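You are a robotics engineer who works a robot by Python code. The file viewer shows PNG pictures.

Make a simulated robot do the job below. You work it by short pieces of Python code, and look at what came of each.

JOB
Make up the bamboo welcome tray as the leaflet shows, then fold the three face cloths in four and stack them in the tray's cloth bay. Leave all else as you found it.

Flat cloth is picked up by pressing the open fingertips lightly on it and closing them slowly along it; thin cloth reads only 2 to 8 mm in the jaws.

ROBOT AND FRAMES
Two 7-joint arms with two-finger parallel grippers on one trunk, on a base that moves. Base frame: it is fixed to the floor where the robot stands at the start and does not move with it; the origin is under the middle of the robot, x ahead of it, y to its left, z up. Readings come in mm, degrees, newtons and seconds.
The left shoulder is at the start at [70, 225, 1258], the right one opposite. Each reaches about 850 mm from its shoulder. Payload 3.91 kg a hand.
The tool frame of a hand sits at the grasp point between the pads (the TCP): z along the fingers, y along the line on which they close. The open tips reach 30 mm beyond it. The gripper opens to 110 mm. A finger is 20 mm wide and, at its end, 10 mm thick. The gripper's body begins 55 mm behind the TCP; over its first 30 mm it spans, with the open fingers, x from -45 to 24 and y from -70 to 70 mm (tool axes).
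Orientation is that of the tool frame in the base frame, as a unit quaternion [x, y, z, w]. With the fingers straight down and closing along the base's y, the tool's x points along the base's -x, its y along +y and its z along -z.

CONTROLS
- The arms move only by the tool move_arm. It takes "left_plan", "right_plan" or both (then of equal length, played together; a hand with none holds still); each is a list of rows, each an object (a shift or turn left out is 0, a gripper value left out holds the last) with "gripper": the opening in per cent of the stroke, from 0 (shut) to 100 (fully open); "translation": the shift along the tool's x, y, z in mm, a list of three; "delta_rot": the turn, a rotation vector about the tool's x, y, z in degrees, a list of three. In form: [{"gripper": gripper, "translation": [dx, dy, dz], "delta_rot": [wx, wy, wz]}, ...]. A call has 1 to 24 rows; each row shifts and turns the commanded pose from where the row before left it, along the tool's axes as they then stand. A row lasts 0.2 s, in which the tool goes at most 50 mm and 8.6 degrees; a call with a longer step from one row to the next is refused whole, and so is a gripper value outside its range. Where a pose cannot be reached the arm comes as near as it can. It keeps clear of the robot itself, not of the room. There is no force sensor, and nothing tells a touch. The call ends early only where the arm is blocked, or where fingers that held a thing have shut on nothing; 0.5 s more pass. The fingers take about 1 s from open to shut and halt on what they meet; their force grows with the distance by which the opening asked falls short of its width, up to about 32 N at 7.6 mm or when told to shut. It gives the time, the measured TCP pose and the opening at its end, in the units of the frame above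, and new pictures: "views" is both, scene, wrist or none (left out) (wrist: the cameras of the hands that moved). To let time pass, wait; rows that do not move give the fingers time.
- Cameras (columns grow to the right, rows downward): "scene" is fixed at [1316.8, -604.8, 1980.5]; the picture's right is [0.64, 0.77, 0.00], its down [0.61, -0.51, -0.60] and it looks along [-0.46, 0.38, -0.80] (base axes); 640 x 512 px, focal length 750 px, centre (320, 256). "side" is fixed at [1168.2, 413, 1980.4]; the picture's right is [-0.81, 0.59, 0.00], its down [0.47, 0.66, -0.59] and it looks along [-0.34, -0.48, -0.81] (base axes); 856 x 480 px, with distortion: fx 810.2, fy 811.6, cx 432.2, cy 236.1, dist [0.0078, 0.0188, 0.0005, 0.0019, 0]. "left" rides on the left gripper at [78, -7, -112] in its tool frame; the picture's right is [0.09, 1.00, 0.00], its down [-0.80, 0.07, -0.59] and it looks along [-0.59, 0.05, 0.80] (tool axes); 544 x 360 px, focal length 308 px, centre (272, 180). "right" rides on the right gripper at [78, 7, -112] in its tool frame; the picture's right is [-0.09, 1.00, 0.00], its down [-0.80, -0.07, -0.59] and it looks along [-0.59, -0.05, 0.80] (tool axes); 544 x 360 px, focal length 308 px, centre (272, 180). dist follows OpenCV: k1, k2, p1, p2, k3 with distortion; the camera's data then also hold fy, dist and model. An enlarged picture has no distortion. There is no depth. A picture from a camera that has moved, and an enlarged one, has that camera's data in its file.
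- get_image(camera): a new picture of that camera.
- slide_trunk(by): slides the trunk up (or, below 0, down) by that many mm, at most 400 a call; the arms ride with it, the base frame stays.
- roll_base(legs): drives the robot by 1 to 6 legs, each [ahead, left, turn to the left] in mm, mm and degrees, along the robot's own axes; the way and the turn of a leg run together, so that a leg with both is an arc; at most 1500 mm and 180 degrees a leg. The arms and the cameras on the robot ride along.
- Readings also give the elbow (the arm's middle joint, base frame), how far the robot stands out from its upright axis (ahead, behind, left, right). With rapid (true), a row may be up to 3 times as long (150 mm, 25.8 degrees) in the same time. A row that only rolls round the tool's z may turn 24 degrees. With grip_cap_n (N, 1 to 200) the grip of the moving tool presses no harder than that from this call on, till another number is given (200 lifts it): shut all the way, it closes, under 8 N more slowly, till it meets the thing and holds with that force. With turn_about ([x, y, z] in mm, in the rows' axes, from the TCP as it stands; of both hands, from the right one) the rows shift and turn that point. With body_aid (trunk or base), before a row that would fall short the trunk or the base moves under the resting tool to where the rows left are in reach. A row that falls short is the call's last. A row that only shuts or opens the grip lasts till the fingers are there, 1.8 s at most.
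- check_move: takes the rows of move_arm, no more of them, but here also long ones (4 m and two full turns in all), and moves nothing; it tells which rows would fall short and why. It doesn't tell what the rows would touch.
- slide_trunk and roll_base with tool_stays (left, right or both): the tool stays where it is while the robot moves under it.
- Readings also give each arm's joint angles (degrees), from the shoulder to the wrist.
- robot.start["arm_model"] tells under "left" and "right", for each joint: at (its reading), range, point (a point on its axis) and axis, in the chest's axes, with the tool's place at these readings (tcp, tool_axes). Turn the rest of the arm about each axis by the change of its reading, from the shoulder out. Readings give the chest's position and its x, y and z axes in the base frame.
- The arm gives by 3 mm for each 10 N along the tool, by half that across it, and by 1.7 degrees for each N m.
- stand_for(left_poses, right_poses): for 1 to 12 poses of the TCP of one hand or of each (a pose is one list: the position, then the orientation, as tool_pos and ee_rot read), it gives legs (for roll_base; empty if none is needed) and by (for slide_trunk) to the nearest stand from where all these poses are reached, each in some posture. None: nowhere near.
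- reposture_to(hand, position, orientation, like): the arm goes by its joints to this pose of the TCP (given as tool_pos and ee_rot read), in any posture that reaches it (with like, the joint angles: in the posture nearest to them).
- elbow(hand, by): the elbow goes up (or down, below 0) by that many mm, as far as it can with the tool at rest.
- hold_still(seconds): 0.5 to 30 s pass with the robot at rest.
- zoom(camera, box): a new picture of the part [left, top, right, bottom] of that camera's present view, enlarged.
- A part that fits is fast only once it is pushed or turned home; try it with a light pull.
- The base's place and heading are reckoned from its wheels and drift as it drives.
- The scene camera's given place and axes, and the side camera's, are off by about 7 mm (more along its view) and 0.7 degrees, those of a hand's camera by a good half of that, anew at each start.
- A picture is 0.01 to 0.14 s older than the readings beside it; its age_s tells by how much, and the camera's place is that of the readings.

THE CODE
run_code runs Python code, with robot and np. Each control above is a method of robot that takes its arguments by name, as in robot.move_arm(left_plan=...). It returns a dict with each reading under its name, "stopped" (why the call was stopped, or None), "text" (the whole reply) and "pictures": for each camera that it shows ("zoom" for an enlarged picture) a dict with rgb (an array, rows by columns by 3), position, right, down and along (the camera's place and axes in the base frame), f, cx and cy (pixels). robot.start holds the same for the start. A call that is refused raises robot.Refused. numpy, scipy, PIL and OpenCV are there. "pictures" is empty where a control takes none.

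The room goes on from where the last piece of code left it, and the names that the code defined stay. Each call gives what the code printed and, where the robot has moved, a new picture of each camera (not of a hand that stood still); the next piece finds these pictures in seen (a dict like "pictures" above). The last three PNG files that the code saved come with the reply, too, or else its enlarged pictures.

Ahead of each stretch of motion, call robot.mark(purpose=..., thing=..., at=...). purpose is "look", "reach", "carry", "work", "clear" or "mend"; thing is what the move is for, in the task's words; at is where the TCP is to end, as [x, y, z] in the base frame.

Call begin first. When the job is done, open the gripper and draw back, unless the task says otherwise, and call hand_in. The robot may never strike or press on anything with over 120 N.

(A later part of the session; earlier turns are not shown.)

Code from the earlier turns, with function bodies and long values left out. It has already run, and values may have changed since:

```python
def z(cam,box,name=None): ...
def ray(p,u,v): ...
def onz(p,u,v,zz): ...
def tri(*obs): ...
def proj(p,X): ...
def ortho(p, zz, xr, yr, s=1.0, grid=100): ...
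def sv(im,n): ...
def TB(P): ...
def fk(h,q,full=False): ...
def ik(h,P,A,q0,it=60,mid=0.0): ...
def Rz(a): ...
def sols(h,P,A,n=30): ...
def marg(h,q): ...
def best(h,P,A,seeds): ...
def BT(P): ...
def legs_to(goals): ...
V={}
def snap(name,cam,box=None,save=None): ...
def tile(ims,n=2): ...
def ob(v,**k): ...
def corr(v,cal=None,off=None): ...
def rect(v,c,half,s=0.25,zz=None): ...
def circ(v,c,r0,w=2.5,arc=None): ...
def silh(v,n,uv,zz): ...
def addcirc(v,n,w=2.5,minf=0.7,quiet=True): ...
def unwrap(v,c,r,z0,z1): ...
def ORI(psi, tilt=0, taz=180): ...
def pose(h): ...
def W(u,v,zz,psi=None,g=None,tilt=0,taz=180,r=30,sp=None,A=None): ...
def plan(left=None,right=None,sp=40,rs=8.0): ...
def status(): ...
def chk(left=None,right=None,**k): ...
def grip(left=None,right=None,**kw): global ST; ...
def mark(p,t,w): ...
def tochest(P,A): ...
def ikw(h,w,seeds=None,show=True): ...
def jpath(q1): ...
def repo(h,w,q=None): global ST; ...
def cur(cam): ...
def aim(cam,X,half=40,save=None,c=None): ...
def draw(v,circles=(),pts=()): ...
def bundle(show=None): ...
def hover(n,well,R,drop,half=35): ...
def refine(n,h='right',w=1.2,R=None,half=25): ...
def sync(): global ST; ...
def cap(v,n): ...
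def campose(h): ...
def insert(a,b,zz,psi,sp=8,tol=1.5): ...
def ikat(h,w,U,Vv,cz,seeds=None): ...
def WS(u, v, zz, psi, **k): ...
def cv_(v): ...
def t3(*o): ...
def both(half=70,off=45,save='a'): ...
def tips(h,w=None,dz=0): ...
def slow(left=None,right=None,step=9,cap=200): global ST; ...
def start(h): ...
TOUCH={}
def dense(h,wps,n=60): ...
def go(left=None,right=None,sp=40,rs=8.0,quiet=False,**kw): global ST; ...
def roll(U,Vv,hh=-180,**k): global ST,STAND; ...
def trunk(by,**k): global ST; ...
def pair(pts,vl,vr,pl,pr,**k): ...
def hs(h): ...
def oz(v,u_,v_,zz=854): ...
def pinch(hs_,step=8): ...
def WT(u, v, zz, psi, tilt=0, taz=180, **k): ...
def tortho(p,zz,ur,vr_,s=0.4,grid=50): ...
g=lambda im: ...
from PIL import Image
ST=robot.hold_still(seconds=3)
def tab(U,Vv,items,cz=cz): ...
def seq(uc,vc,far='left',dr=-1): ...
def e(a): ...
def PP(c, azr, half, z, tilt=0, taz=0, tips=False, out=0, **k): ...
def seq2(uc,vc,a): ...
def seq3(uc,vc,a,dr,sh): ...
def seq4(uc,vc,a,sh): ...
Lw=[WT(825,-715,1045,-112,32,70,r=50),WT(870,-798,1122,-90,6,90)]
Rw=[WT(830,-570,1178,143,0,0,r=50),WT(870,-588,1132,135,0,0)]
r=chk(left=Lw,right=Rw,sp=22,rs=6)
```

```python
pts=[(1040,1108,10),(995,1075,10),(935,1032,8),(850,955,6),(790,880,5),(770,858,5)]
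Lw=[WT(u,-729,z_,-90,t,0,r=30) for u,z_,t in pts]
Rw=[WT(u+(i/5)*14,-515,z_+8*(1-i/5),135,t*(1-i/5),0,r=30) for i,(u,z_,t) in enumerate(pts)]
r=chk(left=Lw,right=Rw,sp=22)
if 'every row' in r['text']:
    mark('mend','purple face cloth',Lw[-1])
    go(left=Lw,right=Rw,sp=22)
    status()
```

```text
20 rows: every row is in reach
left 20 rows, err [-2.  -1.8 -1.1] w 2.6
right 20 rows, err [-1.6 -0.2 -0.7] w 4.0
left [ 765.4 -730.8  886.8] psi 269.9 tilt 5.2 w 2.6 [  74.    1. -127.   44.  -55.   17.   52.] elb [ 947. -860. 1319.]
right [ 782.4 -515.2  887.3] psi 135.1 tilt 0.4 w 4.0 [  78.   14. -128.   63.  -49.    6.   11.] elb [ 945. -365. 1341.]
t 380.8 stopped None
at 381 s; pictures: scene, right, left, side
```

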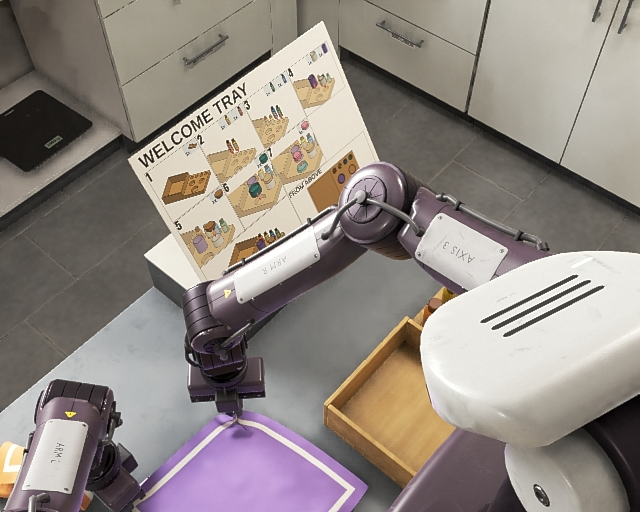

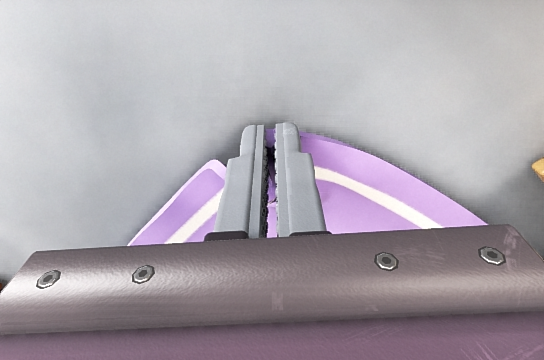

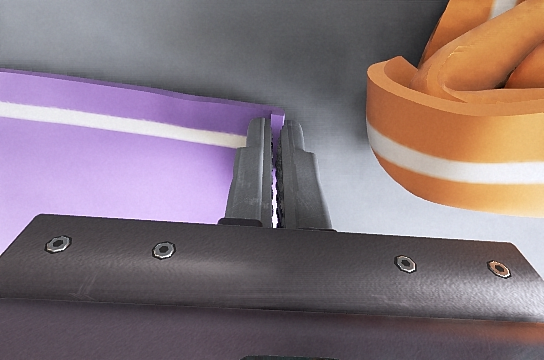

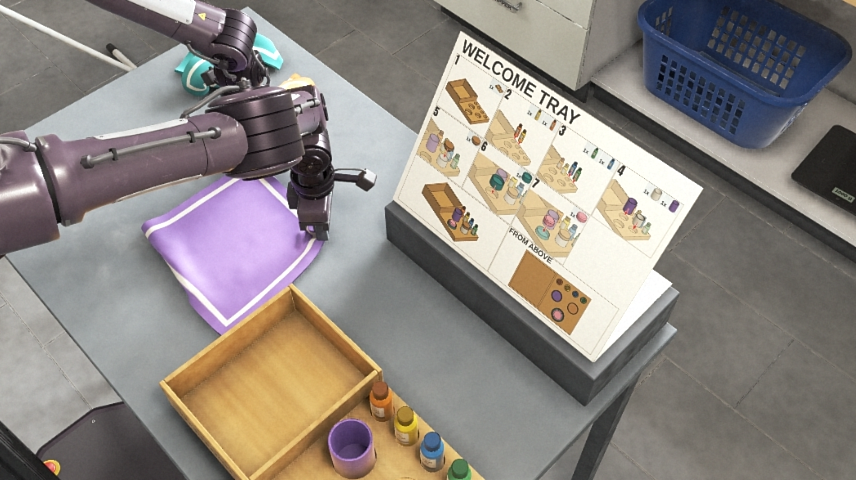

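```python
mark('clear','purple face cloth',W(890,-735,985))
grip(left=34,right=64)
Lw=[W(760,-733,925,-90,g=44,r=25,sp=16),W(885,-728,985,-90,g=72)]
Rw=[W(778,-511,925,135,g=70,r=25,sp=16),W(890,-500,985,90,g=72)]
go(left=Lw,right=Rw,sp=30)
a=hs('left');b=hs('right');s1=hs('scene');s2=hs('side')
```

```text
left width 34.6 None
right width 64.2 None
left 9 rows, err [-0.3 -0.1 -0.4] w 72.3
right 9 rows, err [-1.2 -0.4 -0.1] w 73.1
at 386 s; pictures: scene, right, left, side
```

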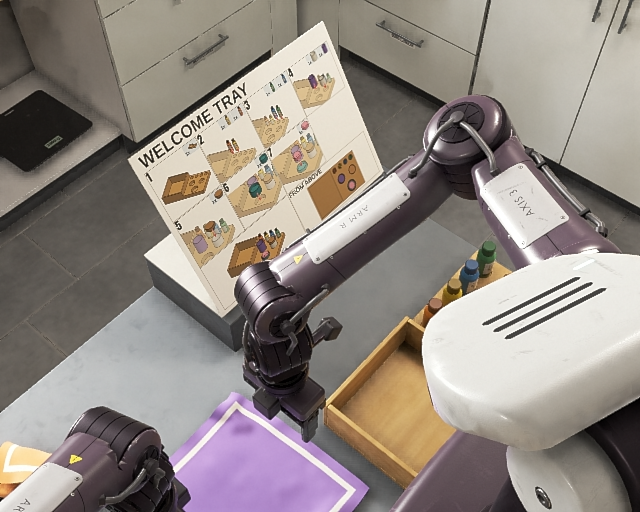

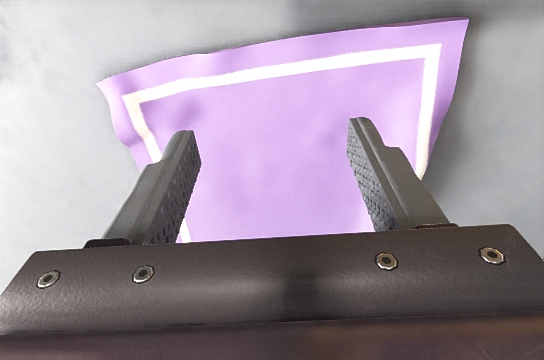

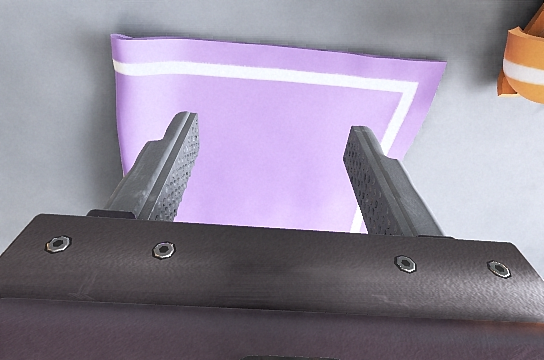

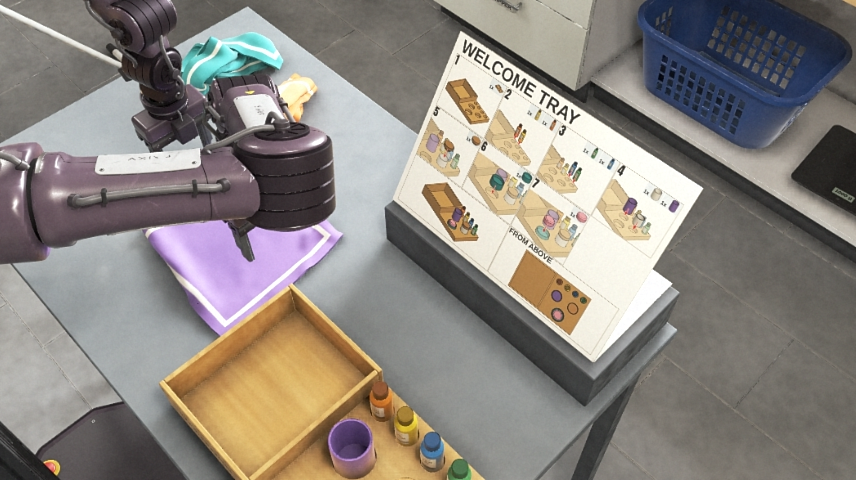

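```python
ur=(720,1080);vr_=(-800,-430)
sv(tile([tortho(cv_(v),854,ur,vr_,0.7) for v in (a,b,s1,s2)],2),'a')
snap('z1','left',[70,10,250,130]);z2=aim('side',BT([990,-700,860]),80)
Image.fromarray(V['z1']['p']['rgb']).resize((1088,720)).save('b.png')
sv(V[z2]['p']['rgb'],'c')
```

```text
at 386 s; pictures: a.png, b.png, c.png
```

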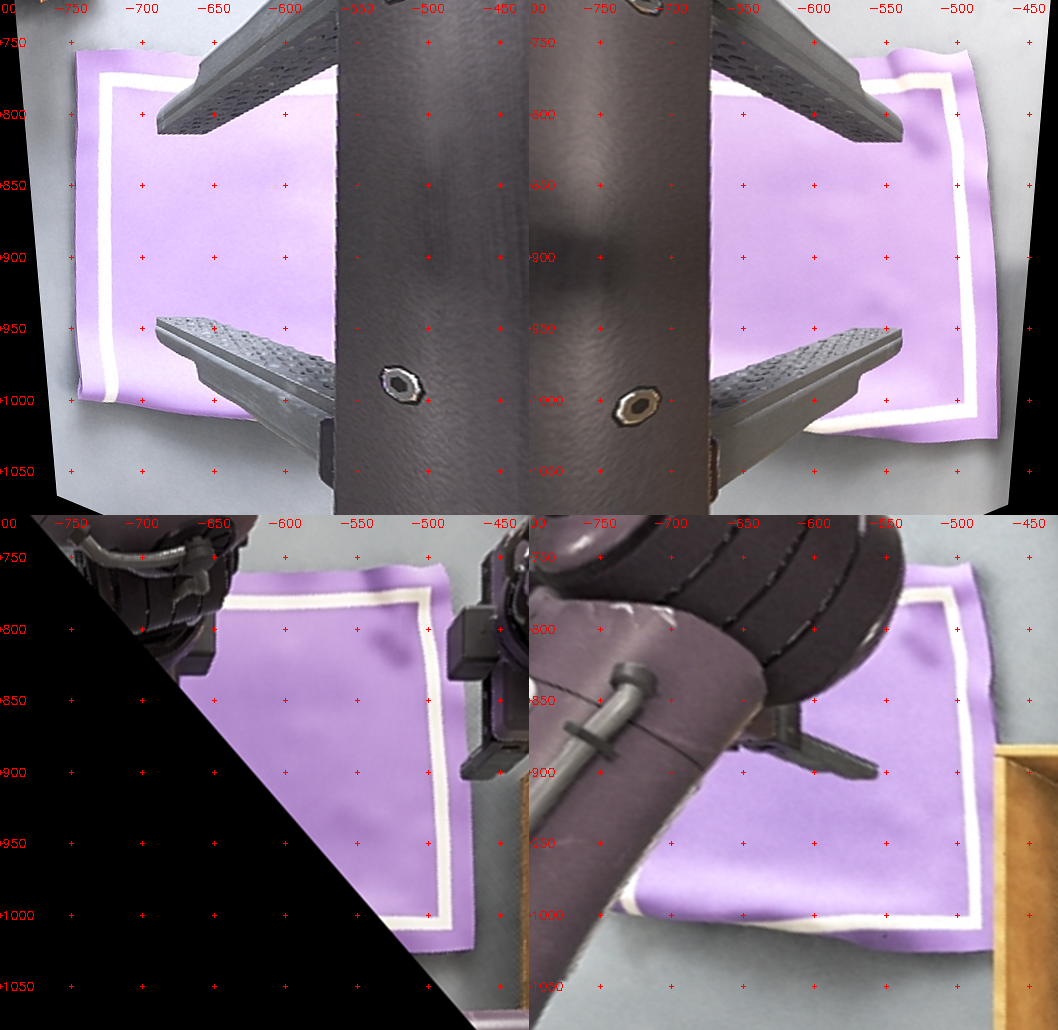

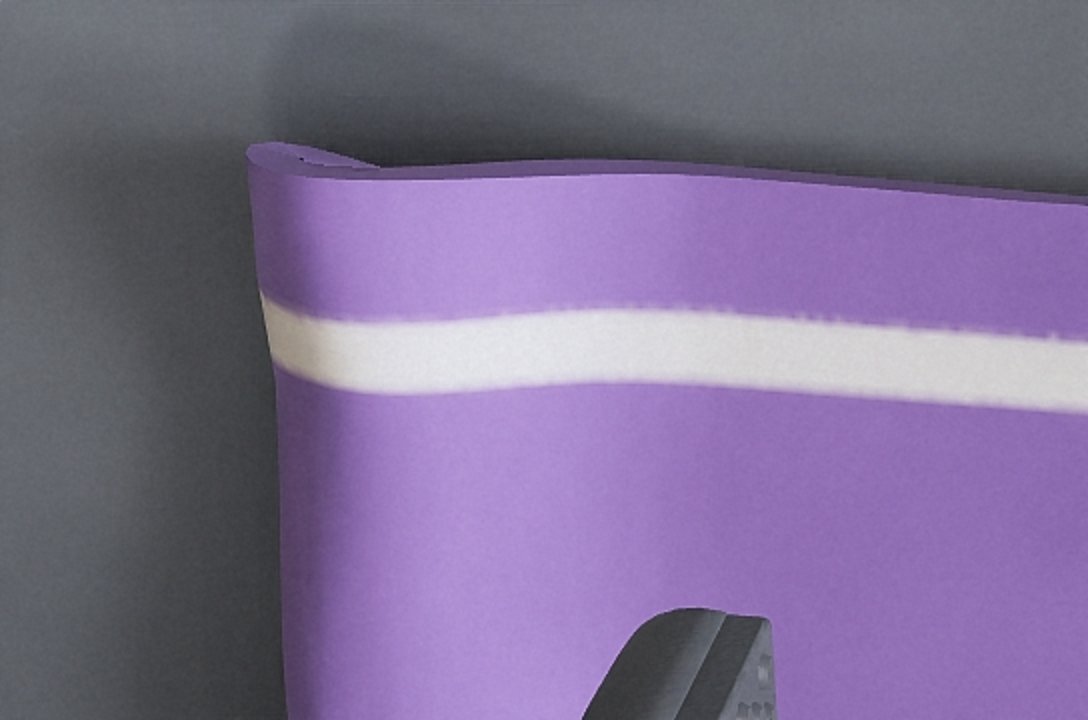

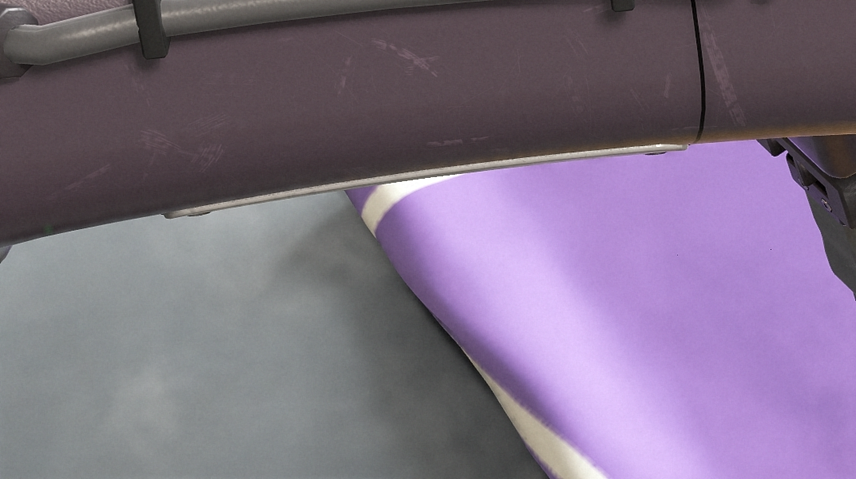

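```python
Lw=[W(895,-728,905,-90,g=72,r=10),W(895,-728,882,-90,g=72,sp=10)]
Rw=[W(897,-493,905,90,g=72,r=10),W(897,-493,882,90,g=72,sp=10)]
mark('reach','purple face cloth',Lw[-1])
go(left=Lw,right=Rw,sp=30)
TOUCH['left']=TOUCH['right']=True
pinch(['left','right'])
```

```text
left 6 rows, err [-0.5 -0.5  1.8] w 72.3
right 6 rows, err [-0.2 -0.2  1.9] w 71.8
left width 15.4 [ 894.4 -728.3  883.8] None
right width 15.4 [ 897.2 -493.1  884. ] None
left width 6.7 None
right width 7.4 None
at 398 s; pictures: scene, right, left, side
```

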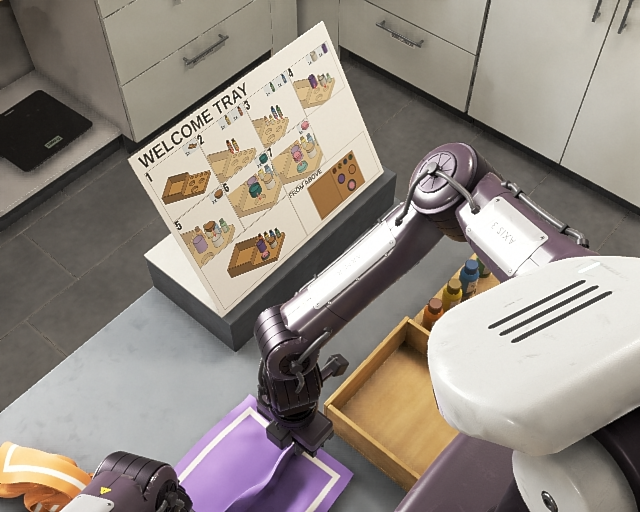

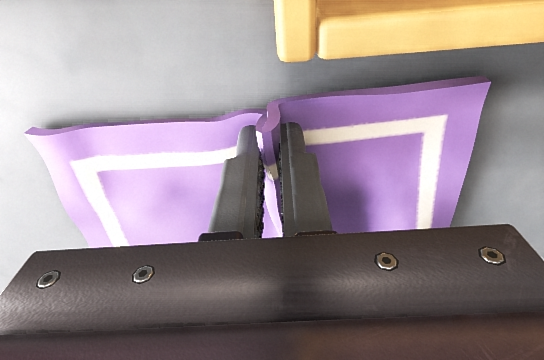

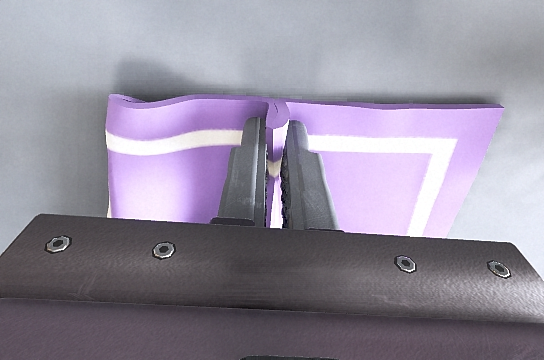

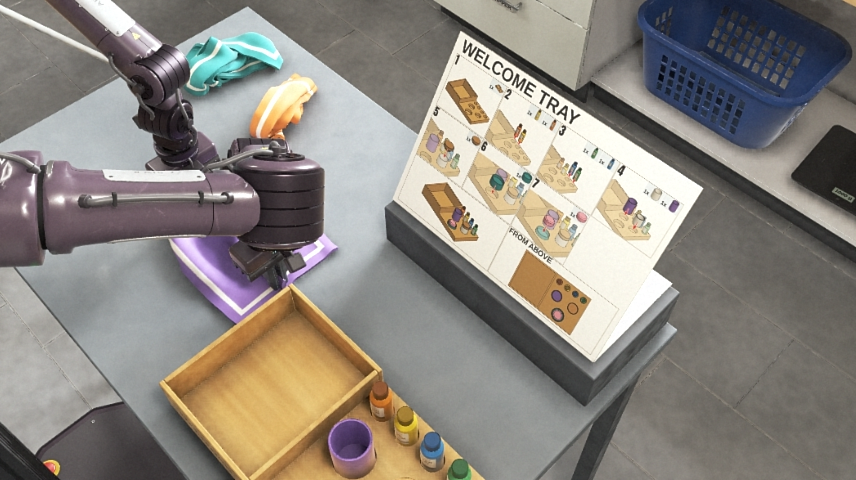

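```python
def ZIP(L): return [p[0] for p in L],[p[1] for p in L]
A_=40;d=e(A_);c1=np.array([915.,-625]);c0=np.array([896,-610.5]);hf=117
L=[PP(c0,90,hf,975,r=30),PP((c0+c1+60*d)/2,110,hf,1005,r=30),PP(c1+60*d,90+A_,hf,1005)]
Lw,Rw=ZIP(L)
L2=[PP(c1+20*d,130,hf,980,4,A_),PP(c1-30*d,130,hf,945,8,A_),PP(c1-75*d,130,hf,900,12,A_),PP(c1-88*d,130,hf,891,13,A_)]
Lw2,Rw2=ZIP(L2)
r=chk(left=Lw+Lw2,right=Rw+Rw2,sp=22,rs=5)
if 'every row' in r['text']:
    mark('work','purple face cloth',Lw2[-1])
    go(left=Lw,right=Rw,sp=22,rs=5);TOUCH['left']=TOUCH['right']=False
```

```text
22 rows: right hand would fall short: row 22 (row 22: joint 3 at its end (1 is at the shoulder); short by 5.0 mm and 0.0 degrees; another posture of the arm reaches the last pose; with body_aid the robot looks for a place from which the rows are in reach)
at 398 s; pictures: scene, side
```

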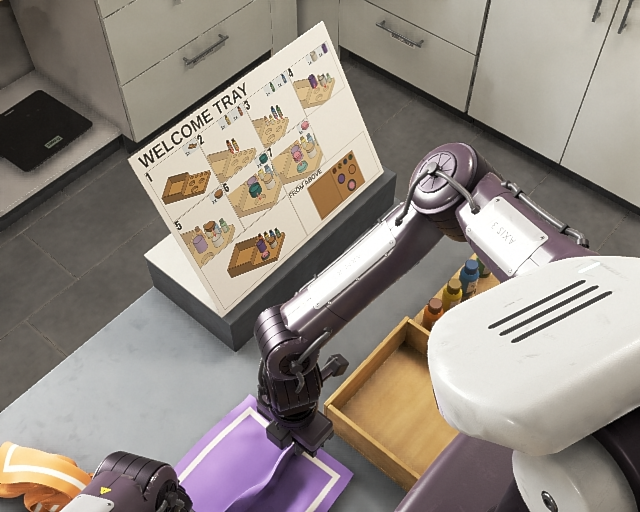

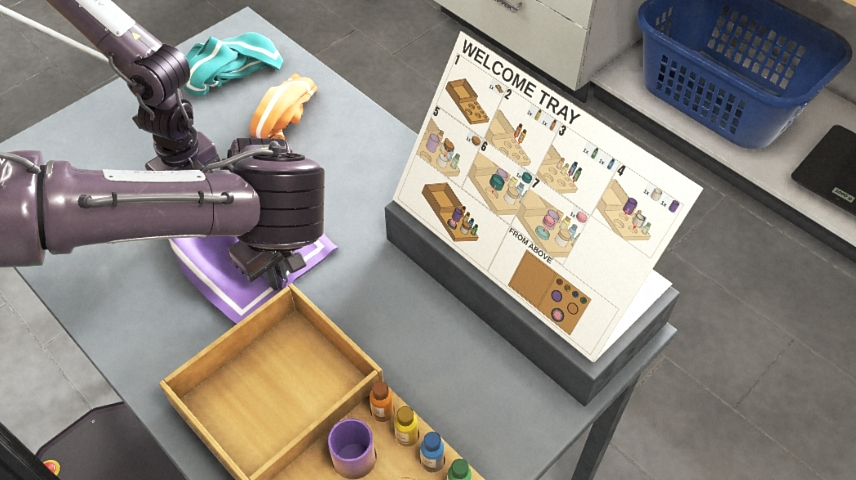

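```python
A_=36;d=e(A_);c1=np.array([948.,-622]);AZ=90+A_
L=[PP(c0,90,hf,975,r=30),PP((c0+c1+60*d)/2,90+A_/2,hf,1005,r=30),PP(c1+60*d,AZ,hf,1005)]
Lw,Rw=ZIP(L)
L2=[PP(c1+20*d,AZ,hf,980,4,A_),PP(c1-30*d,AZ,hf,945,8,A_),PP(c1-75*d,AZ,hf,900,12,A_),PP(c1-88*d,AZ,hf,891,13,A_)]
L3=[PP(c1-102*d,AZ,hf,897,13,A_,g=45,sp=4),PP(c1-113*d,AZ,hf,925,6,A_,g=60)]
Lw2,Rw2=ZIP(L2);Lw3,Rw3=ZIP(L3)
r=chk(left=Lw+Lw2+[{**w,'sp':None} for w in Lw3],right=Rw+Rw2+[{**w,'sp':None} for w in Rw3],sp=22,rs=5)
if 'every row' in r['text']:
    mark('work','purple face cloth',Lw2[-1])
    go(left=Lw,right=Rw,sp=22,rs=5);TOUCH['left']=TOUCH['right']=False
```

```text
24 rows: every row is in reach
left 14 rows, err [-0.4 -0.  -0.5] w 6.4
right 14 rows, err [-0.4 -0.8  0.3] w 6.6
at 402 s; pictures: scene, right, left, side
```

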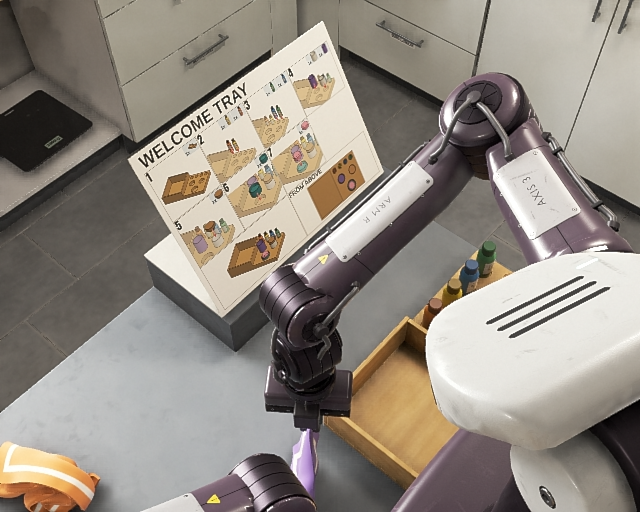

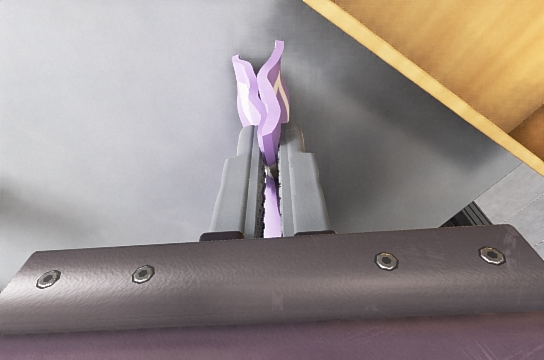

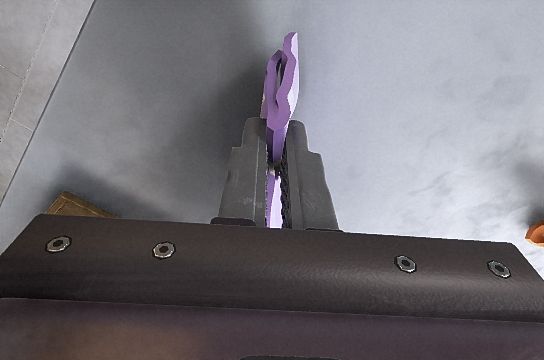

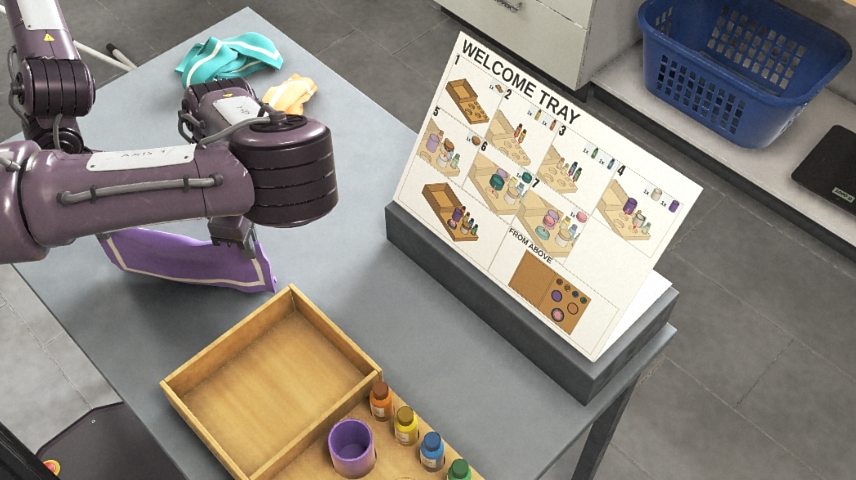

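```python
snap('z1','left',[210,15,345,105]);snap('z2','right',[200,25,335,115]);z3=aim('side',BT([997,-587,915]),110)
sv(tile([V['z1']['p']['rgb'],V['z2']['p']['rgb']]),'a');sv(V[z3]['p']['rgb'],'b')
```

```text
at 402 s; pictures: a.png, b.png
```

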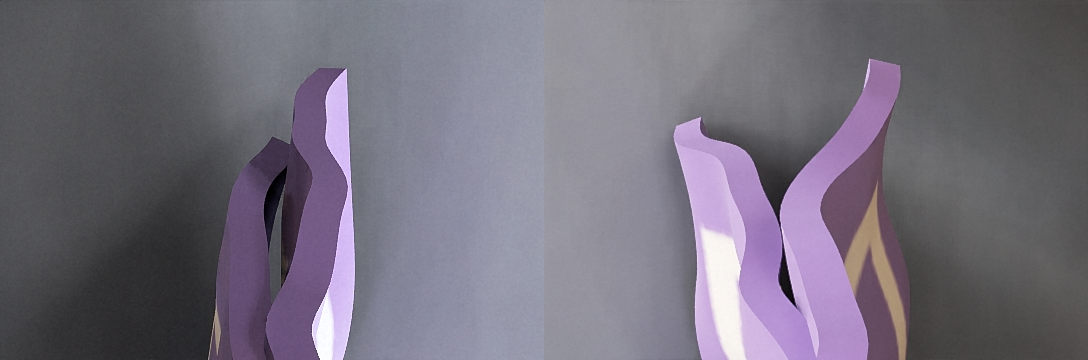

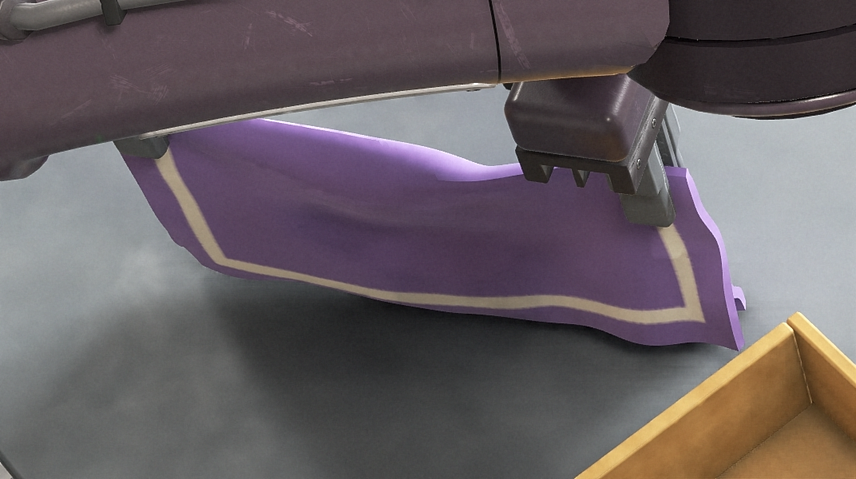

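```python
ST=robot.hold_still(seconds=3)
snap('z1','left',[235,25,325,85]);snap('z2','right',[215,30,305,90]);z3=aim('side',BT([1060,-690,890]),50)
sv(tile([V['z1']['p']['rgb'],V['z2']['p']['rgb']]),'a');sv(V[z3]['p']['rgb'],'b')
```

```text
at 405 s; pictures: scene, side, a.png, b.png
```

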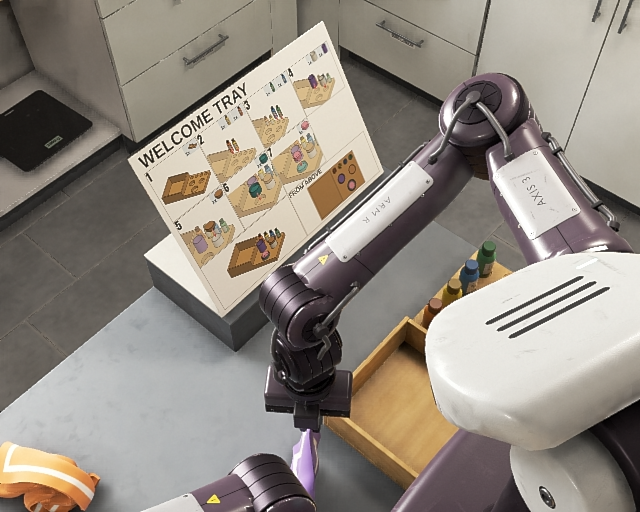

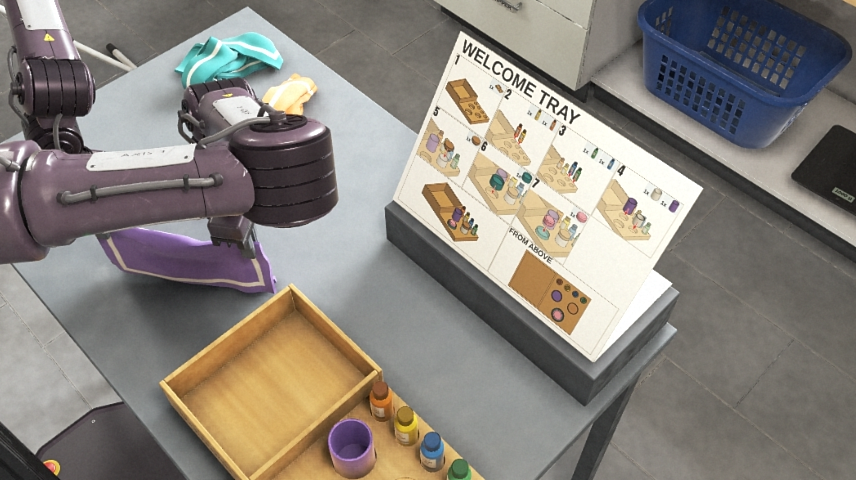

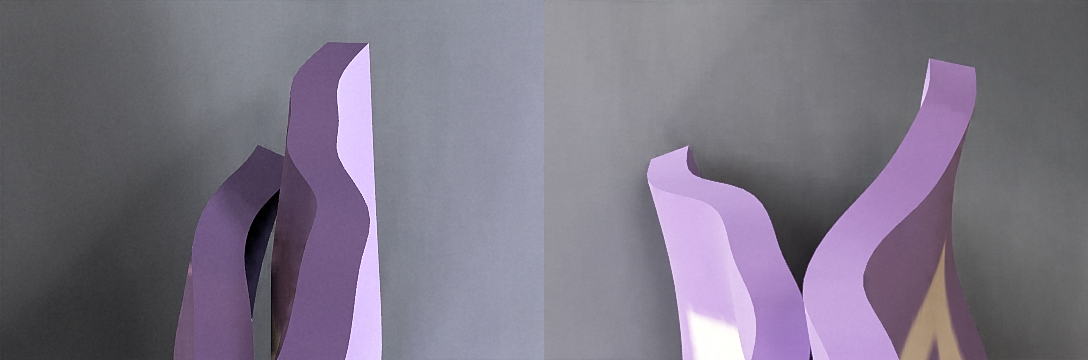

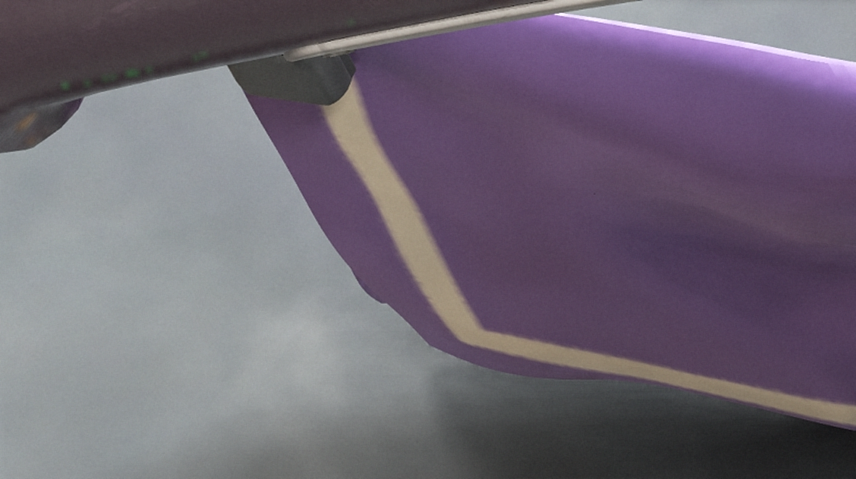

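```python
mark('work','purple face cloth',Lw2[-1])
go(left=Lw2,right=Rw2,sp=16)
status()
```

```text
left 13 rows, err [ 0.  -0.5 -0.2] w 6.4
right 13 rows, err [-0.4  0.1  0. ] w 6.6
left [ 945.6 -768.9  890.8] psi 306.0 tilt 12.9 w 6.4 [  74.   32. -121.   94.  -49.   -4.   96.] elb [  981. -1013.  1329.]
right [ 807.6 -578.9  891. ] psi 126.2 tilt 12.7 w 6.6 [  72.   -5. -126.   43.  -66.   15.   18.] elb [ 951. -461. 1313.]
t 408.8 stopped None
at 409 s; pictures: scene, right, left, side
```

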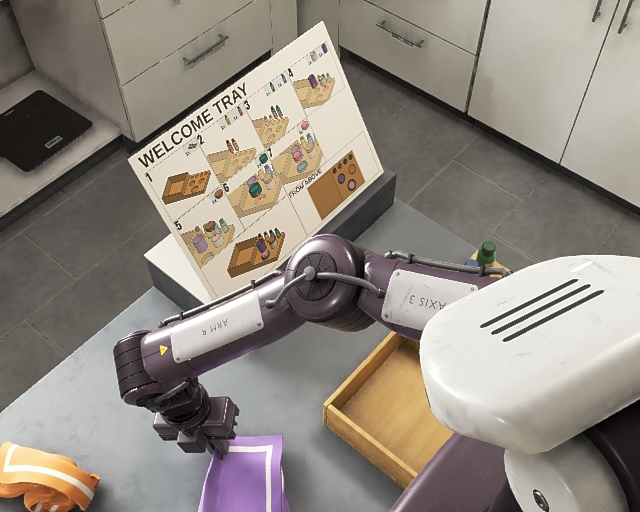

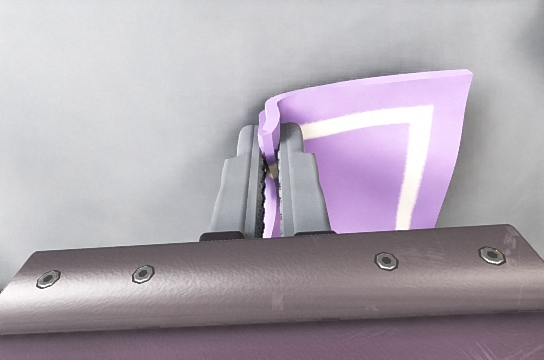

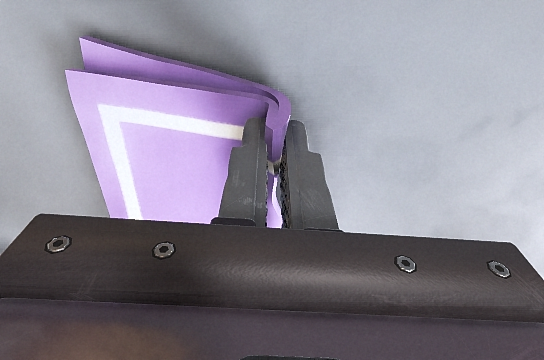

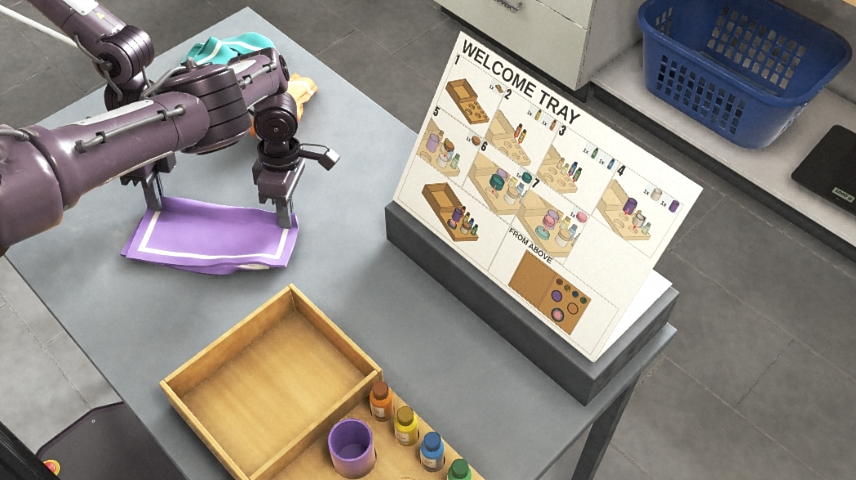

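```python
z3=aim('side',BT([930,-625,860]),95);z4=aim('scene',BT([890,-560,860]),70)
sv(V[z3]['p']['rgb'],'a');sv(V[z4]['p']['rgb'],'b')
```

```text
at 409 s; pictures: a.png, b.png
```

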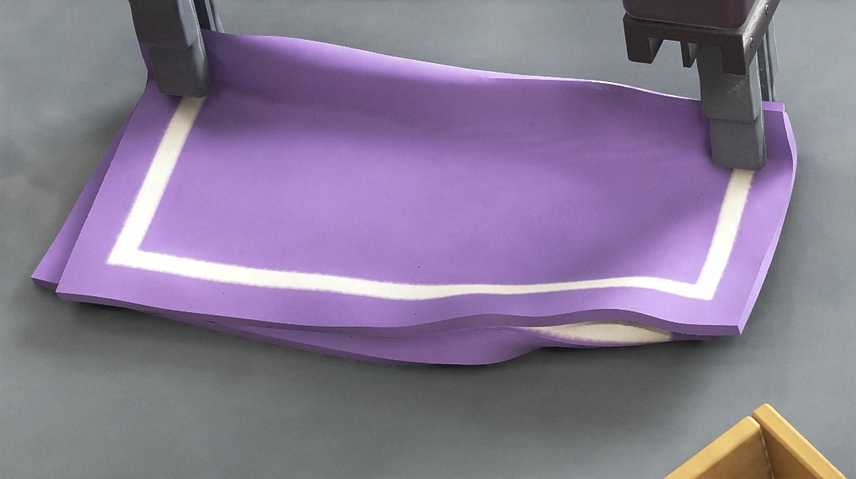

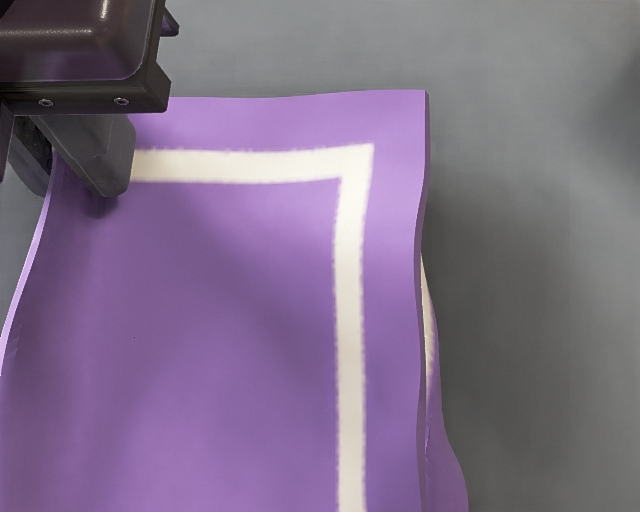

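```python
L2=[PP(c1-123*d,AZ,hf,891,7,A_)]
L3=[PP(c1-137*d,AZ,hf,897,6,A_,g=45),PP(c1-146*d,AZ,hf,925,0,A_,g=60)]
Lw2,Rw2=ZIP(L2);Lw3,Rw3=ZIP(L3)
r=chk(left=Lw2+Lw3,right=Rw2+Rw3,sp=10)
if 'every row' in r['text']:
    mark('work','purple face cloth',Lw2[-1])
    go(left=Lw2,right=Rw2,sp=10)
    z3=aim('side',BT([905,-645,860]),95);sv(V[z3]['p']['rgb'],'a')
```

```text
9 rows: every row is in reach
left 5 rows, err [-0.3 -0.6  0.3] w 6.2
right 5 rows, err [-0.8  0.2 -0.4] w 6.6
at 410 s; pictures: scene, right, left, side, a.png
```

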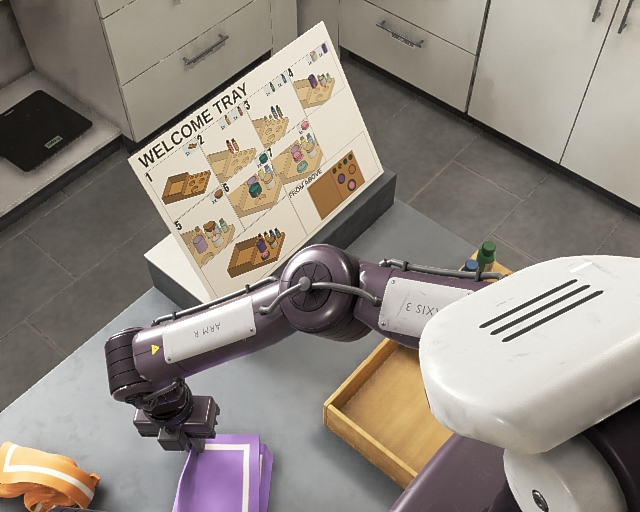

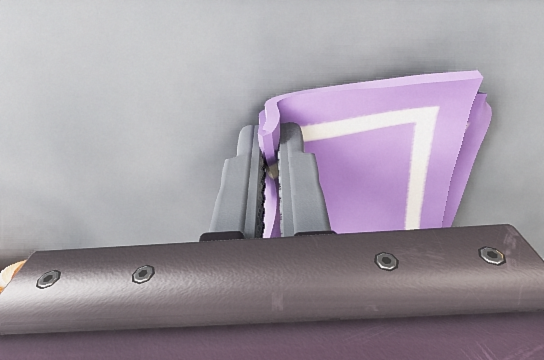

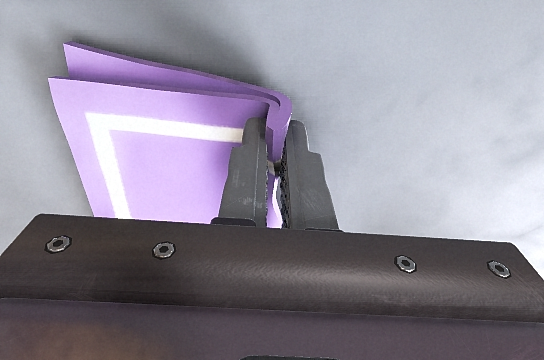

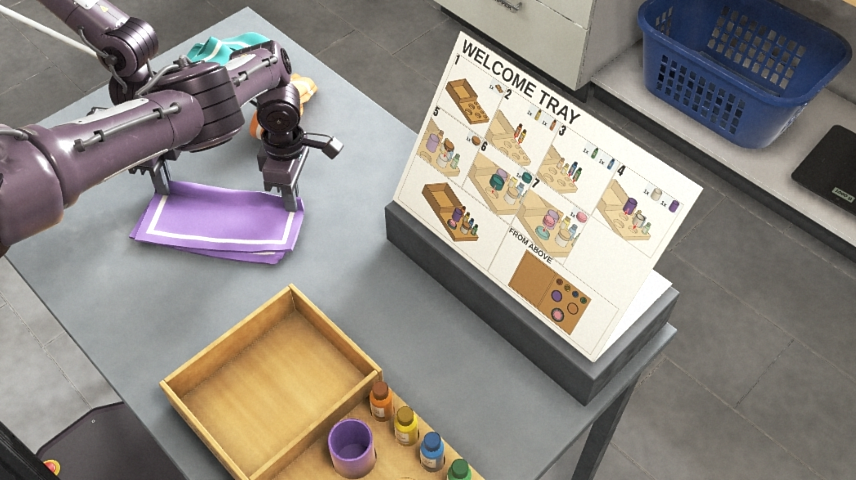

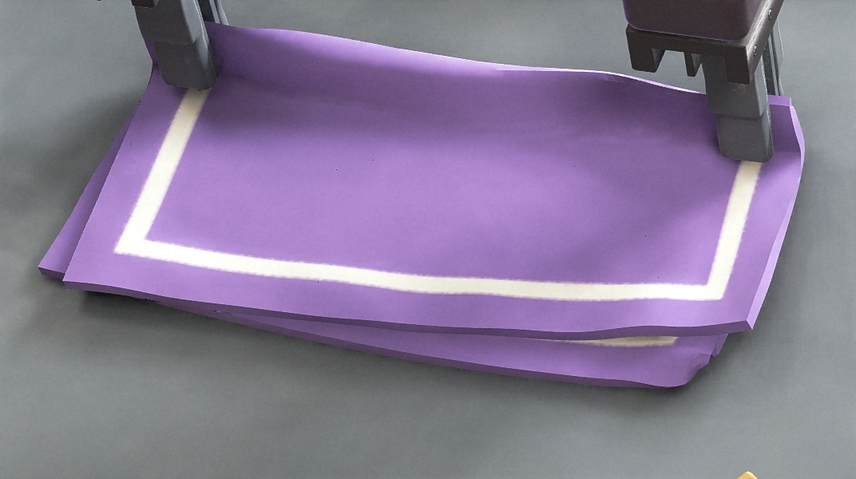

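```python
z4=aim('scene',BT([870,-560,860]),50);z5=aim('side',BT([870,-540,860]),35)
sv(tile([tortho(cv_(z3),857,(740,1060),(-820,-470),0.5)],1),'a');sv(V[z4]['p']['rgb'],'b');sv(V[z5]['p']['rgb'],'c')
```

```text
at 410 s; pictures: a.png, b.png, c.png
```

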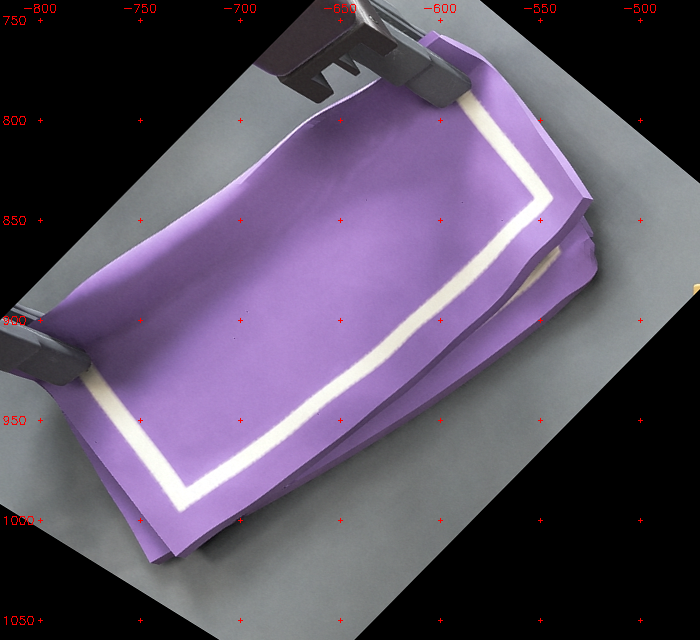

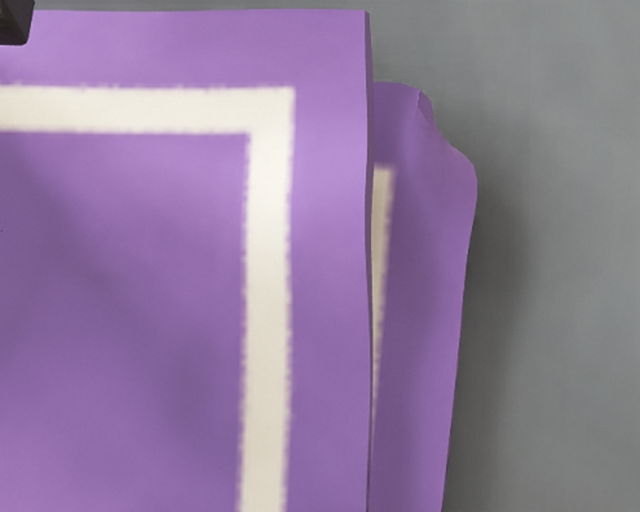

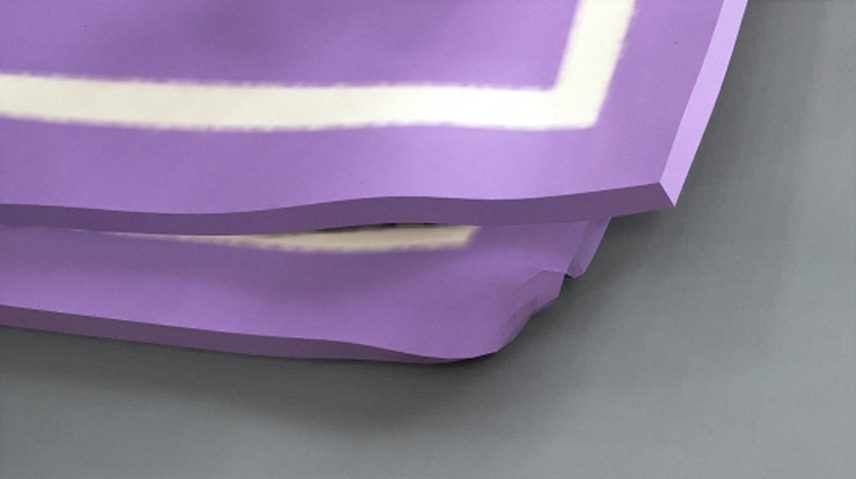

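```python
cs=c1-80*d
L3=[PP(c1-137*d,AZ,hf,897,6,A_,g=45,sp=4),PP(c1-146*d,AZ,hf,930,0,A_,g=60,sp=16,r=15),
    PP(c1-120*d,AZ-30,105,965,g=66,out=4),PP(c1-95*d,AZ-60,85,965,g=70,out=8),PP(cs,A_,54,950,g=72,out=12)]
Lw3,Rw3=ZIP(L3)
r=chk(left=Lw3,right=Rw3,sp=35)
if 'every row' in r['text']:
    mark('clear','purple face cloth',Lw3[1])
    go(left=Lw3,right=Rw3,sp=35)
    status()
    a=hs('left');b=hs('right');s1=hs('scene');s2=hs('side')
    ur=(720,1060);vr_=(-850,-490)
    sv(tile([tortho(cv_(v),858,ur,vr_,0.7) for v in (a,b,s1,s2)],2),'a')
```

```text
19 rows: every row is in reach
left 19 rows, err [ 1.  -0.6  0. ] w 71.0
right 19 rows, err [-0.5  0.8  0.5] w 70.4
left [ 840.6 -701.3  950. ] psi 216.1 tilt 12.1 w 71.0 [  86.   13. -126.   78.  -50.   15.   14.] elb [ 937. -923. 1384.]
right [ 926.5 -636.5  950.5] psi 35.8 tilt 11.8 w 70.4 [  64.   23. -101.  101.  -62.  -35.  125.] elb [ 978. -322. 1285.]
t 415.2 stopped None
at 415 s; pictures: scene, right, left, side, a.png
```

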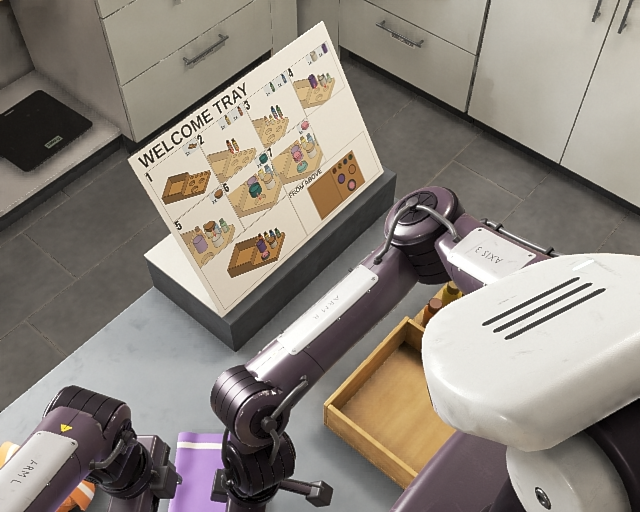

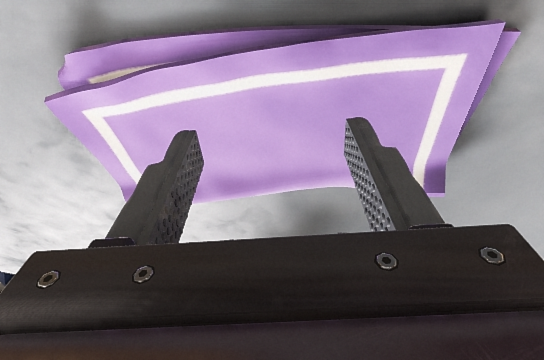

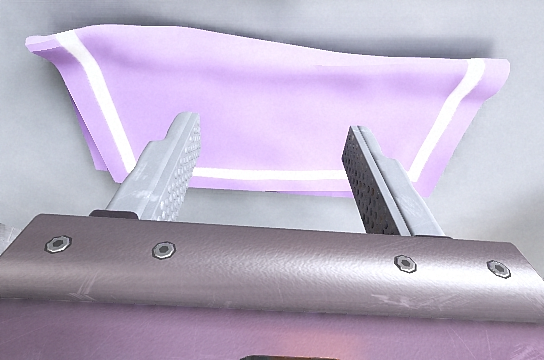

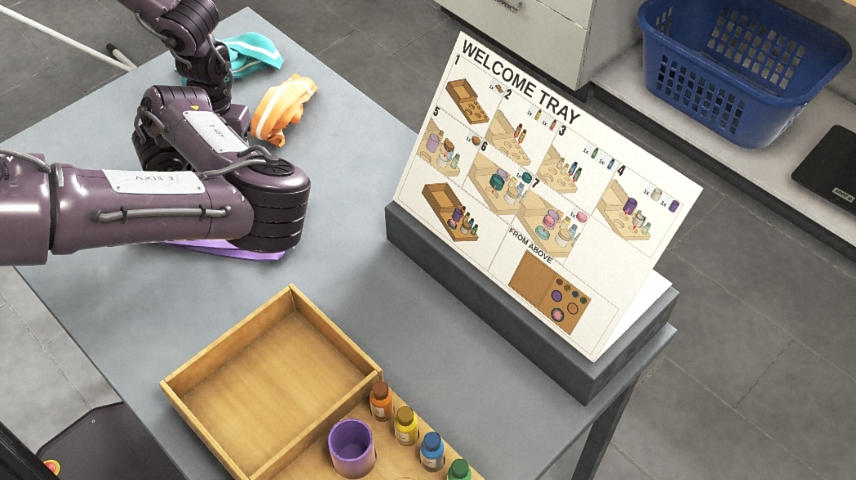

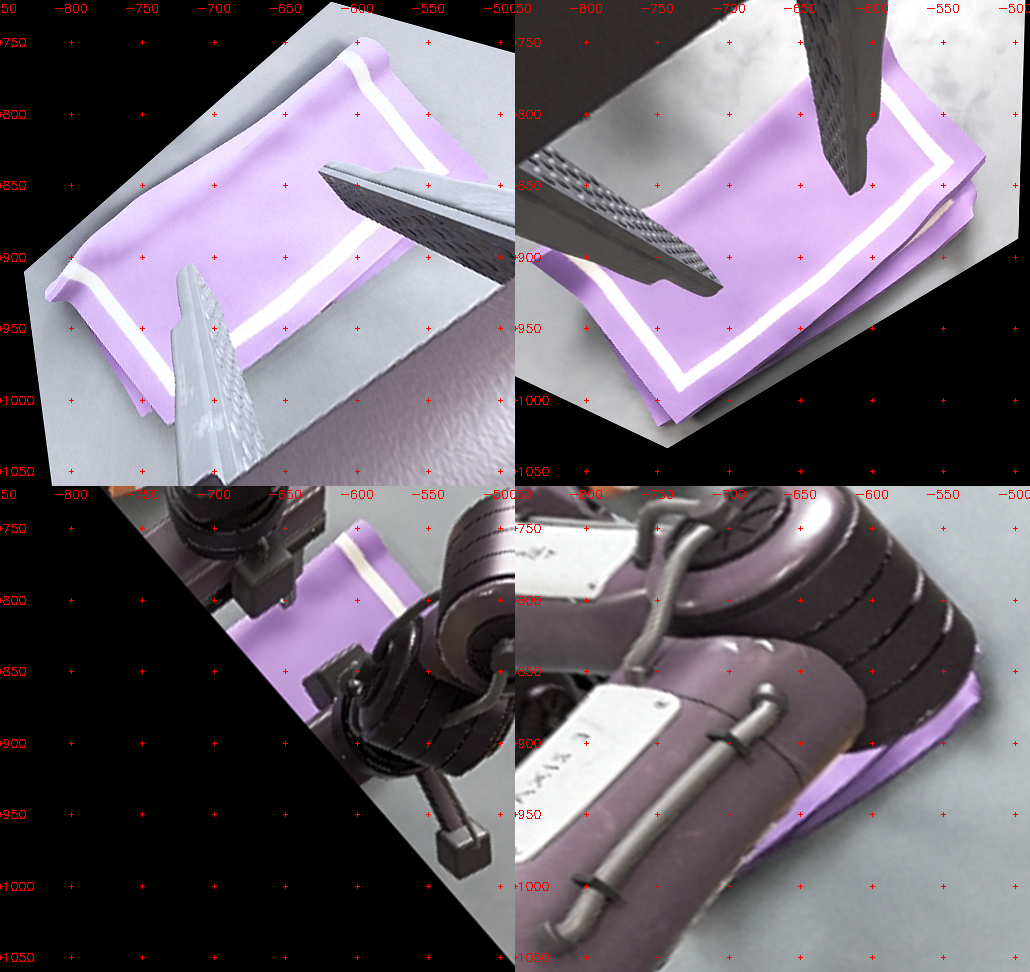

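```python
Image.fromarray(V[a]['p']['rgb']).resize((1632,1080),Image.BICUBIC).crop((0,0,1632,700)).save('a.png')
Image.fromarray(V[b]['p']['rgb']).resize((1632,1080),Image.BICUBIC).crop((0,0,1632,700)).save('b.png')
z5=aim('side',BT([870,-540,860]),35);sv(V[z5]['p']['rgb'],'c')
```

```text
at 415 s; pictures: a.png, b.png, c.png
```

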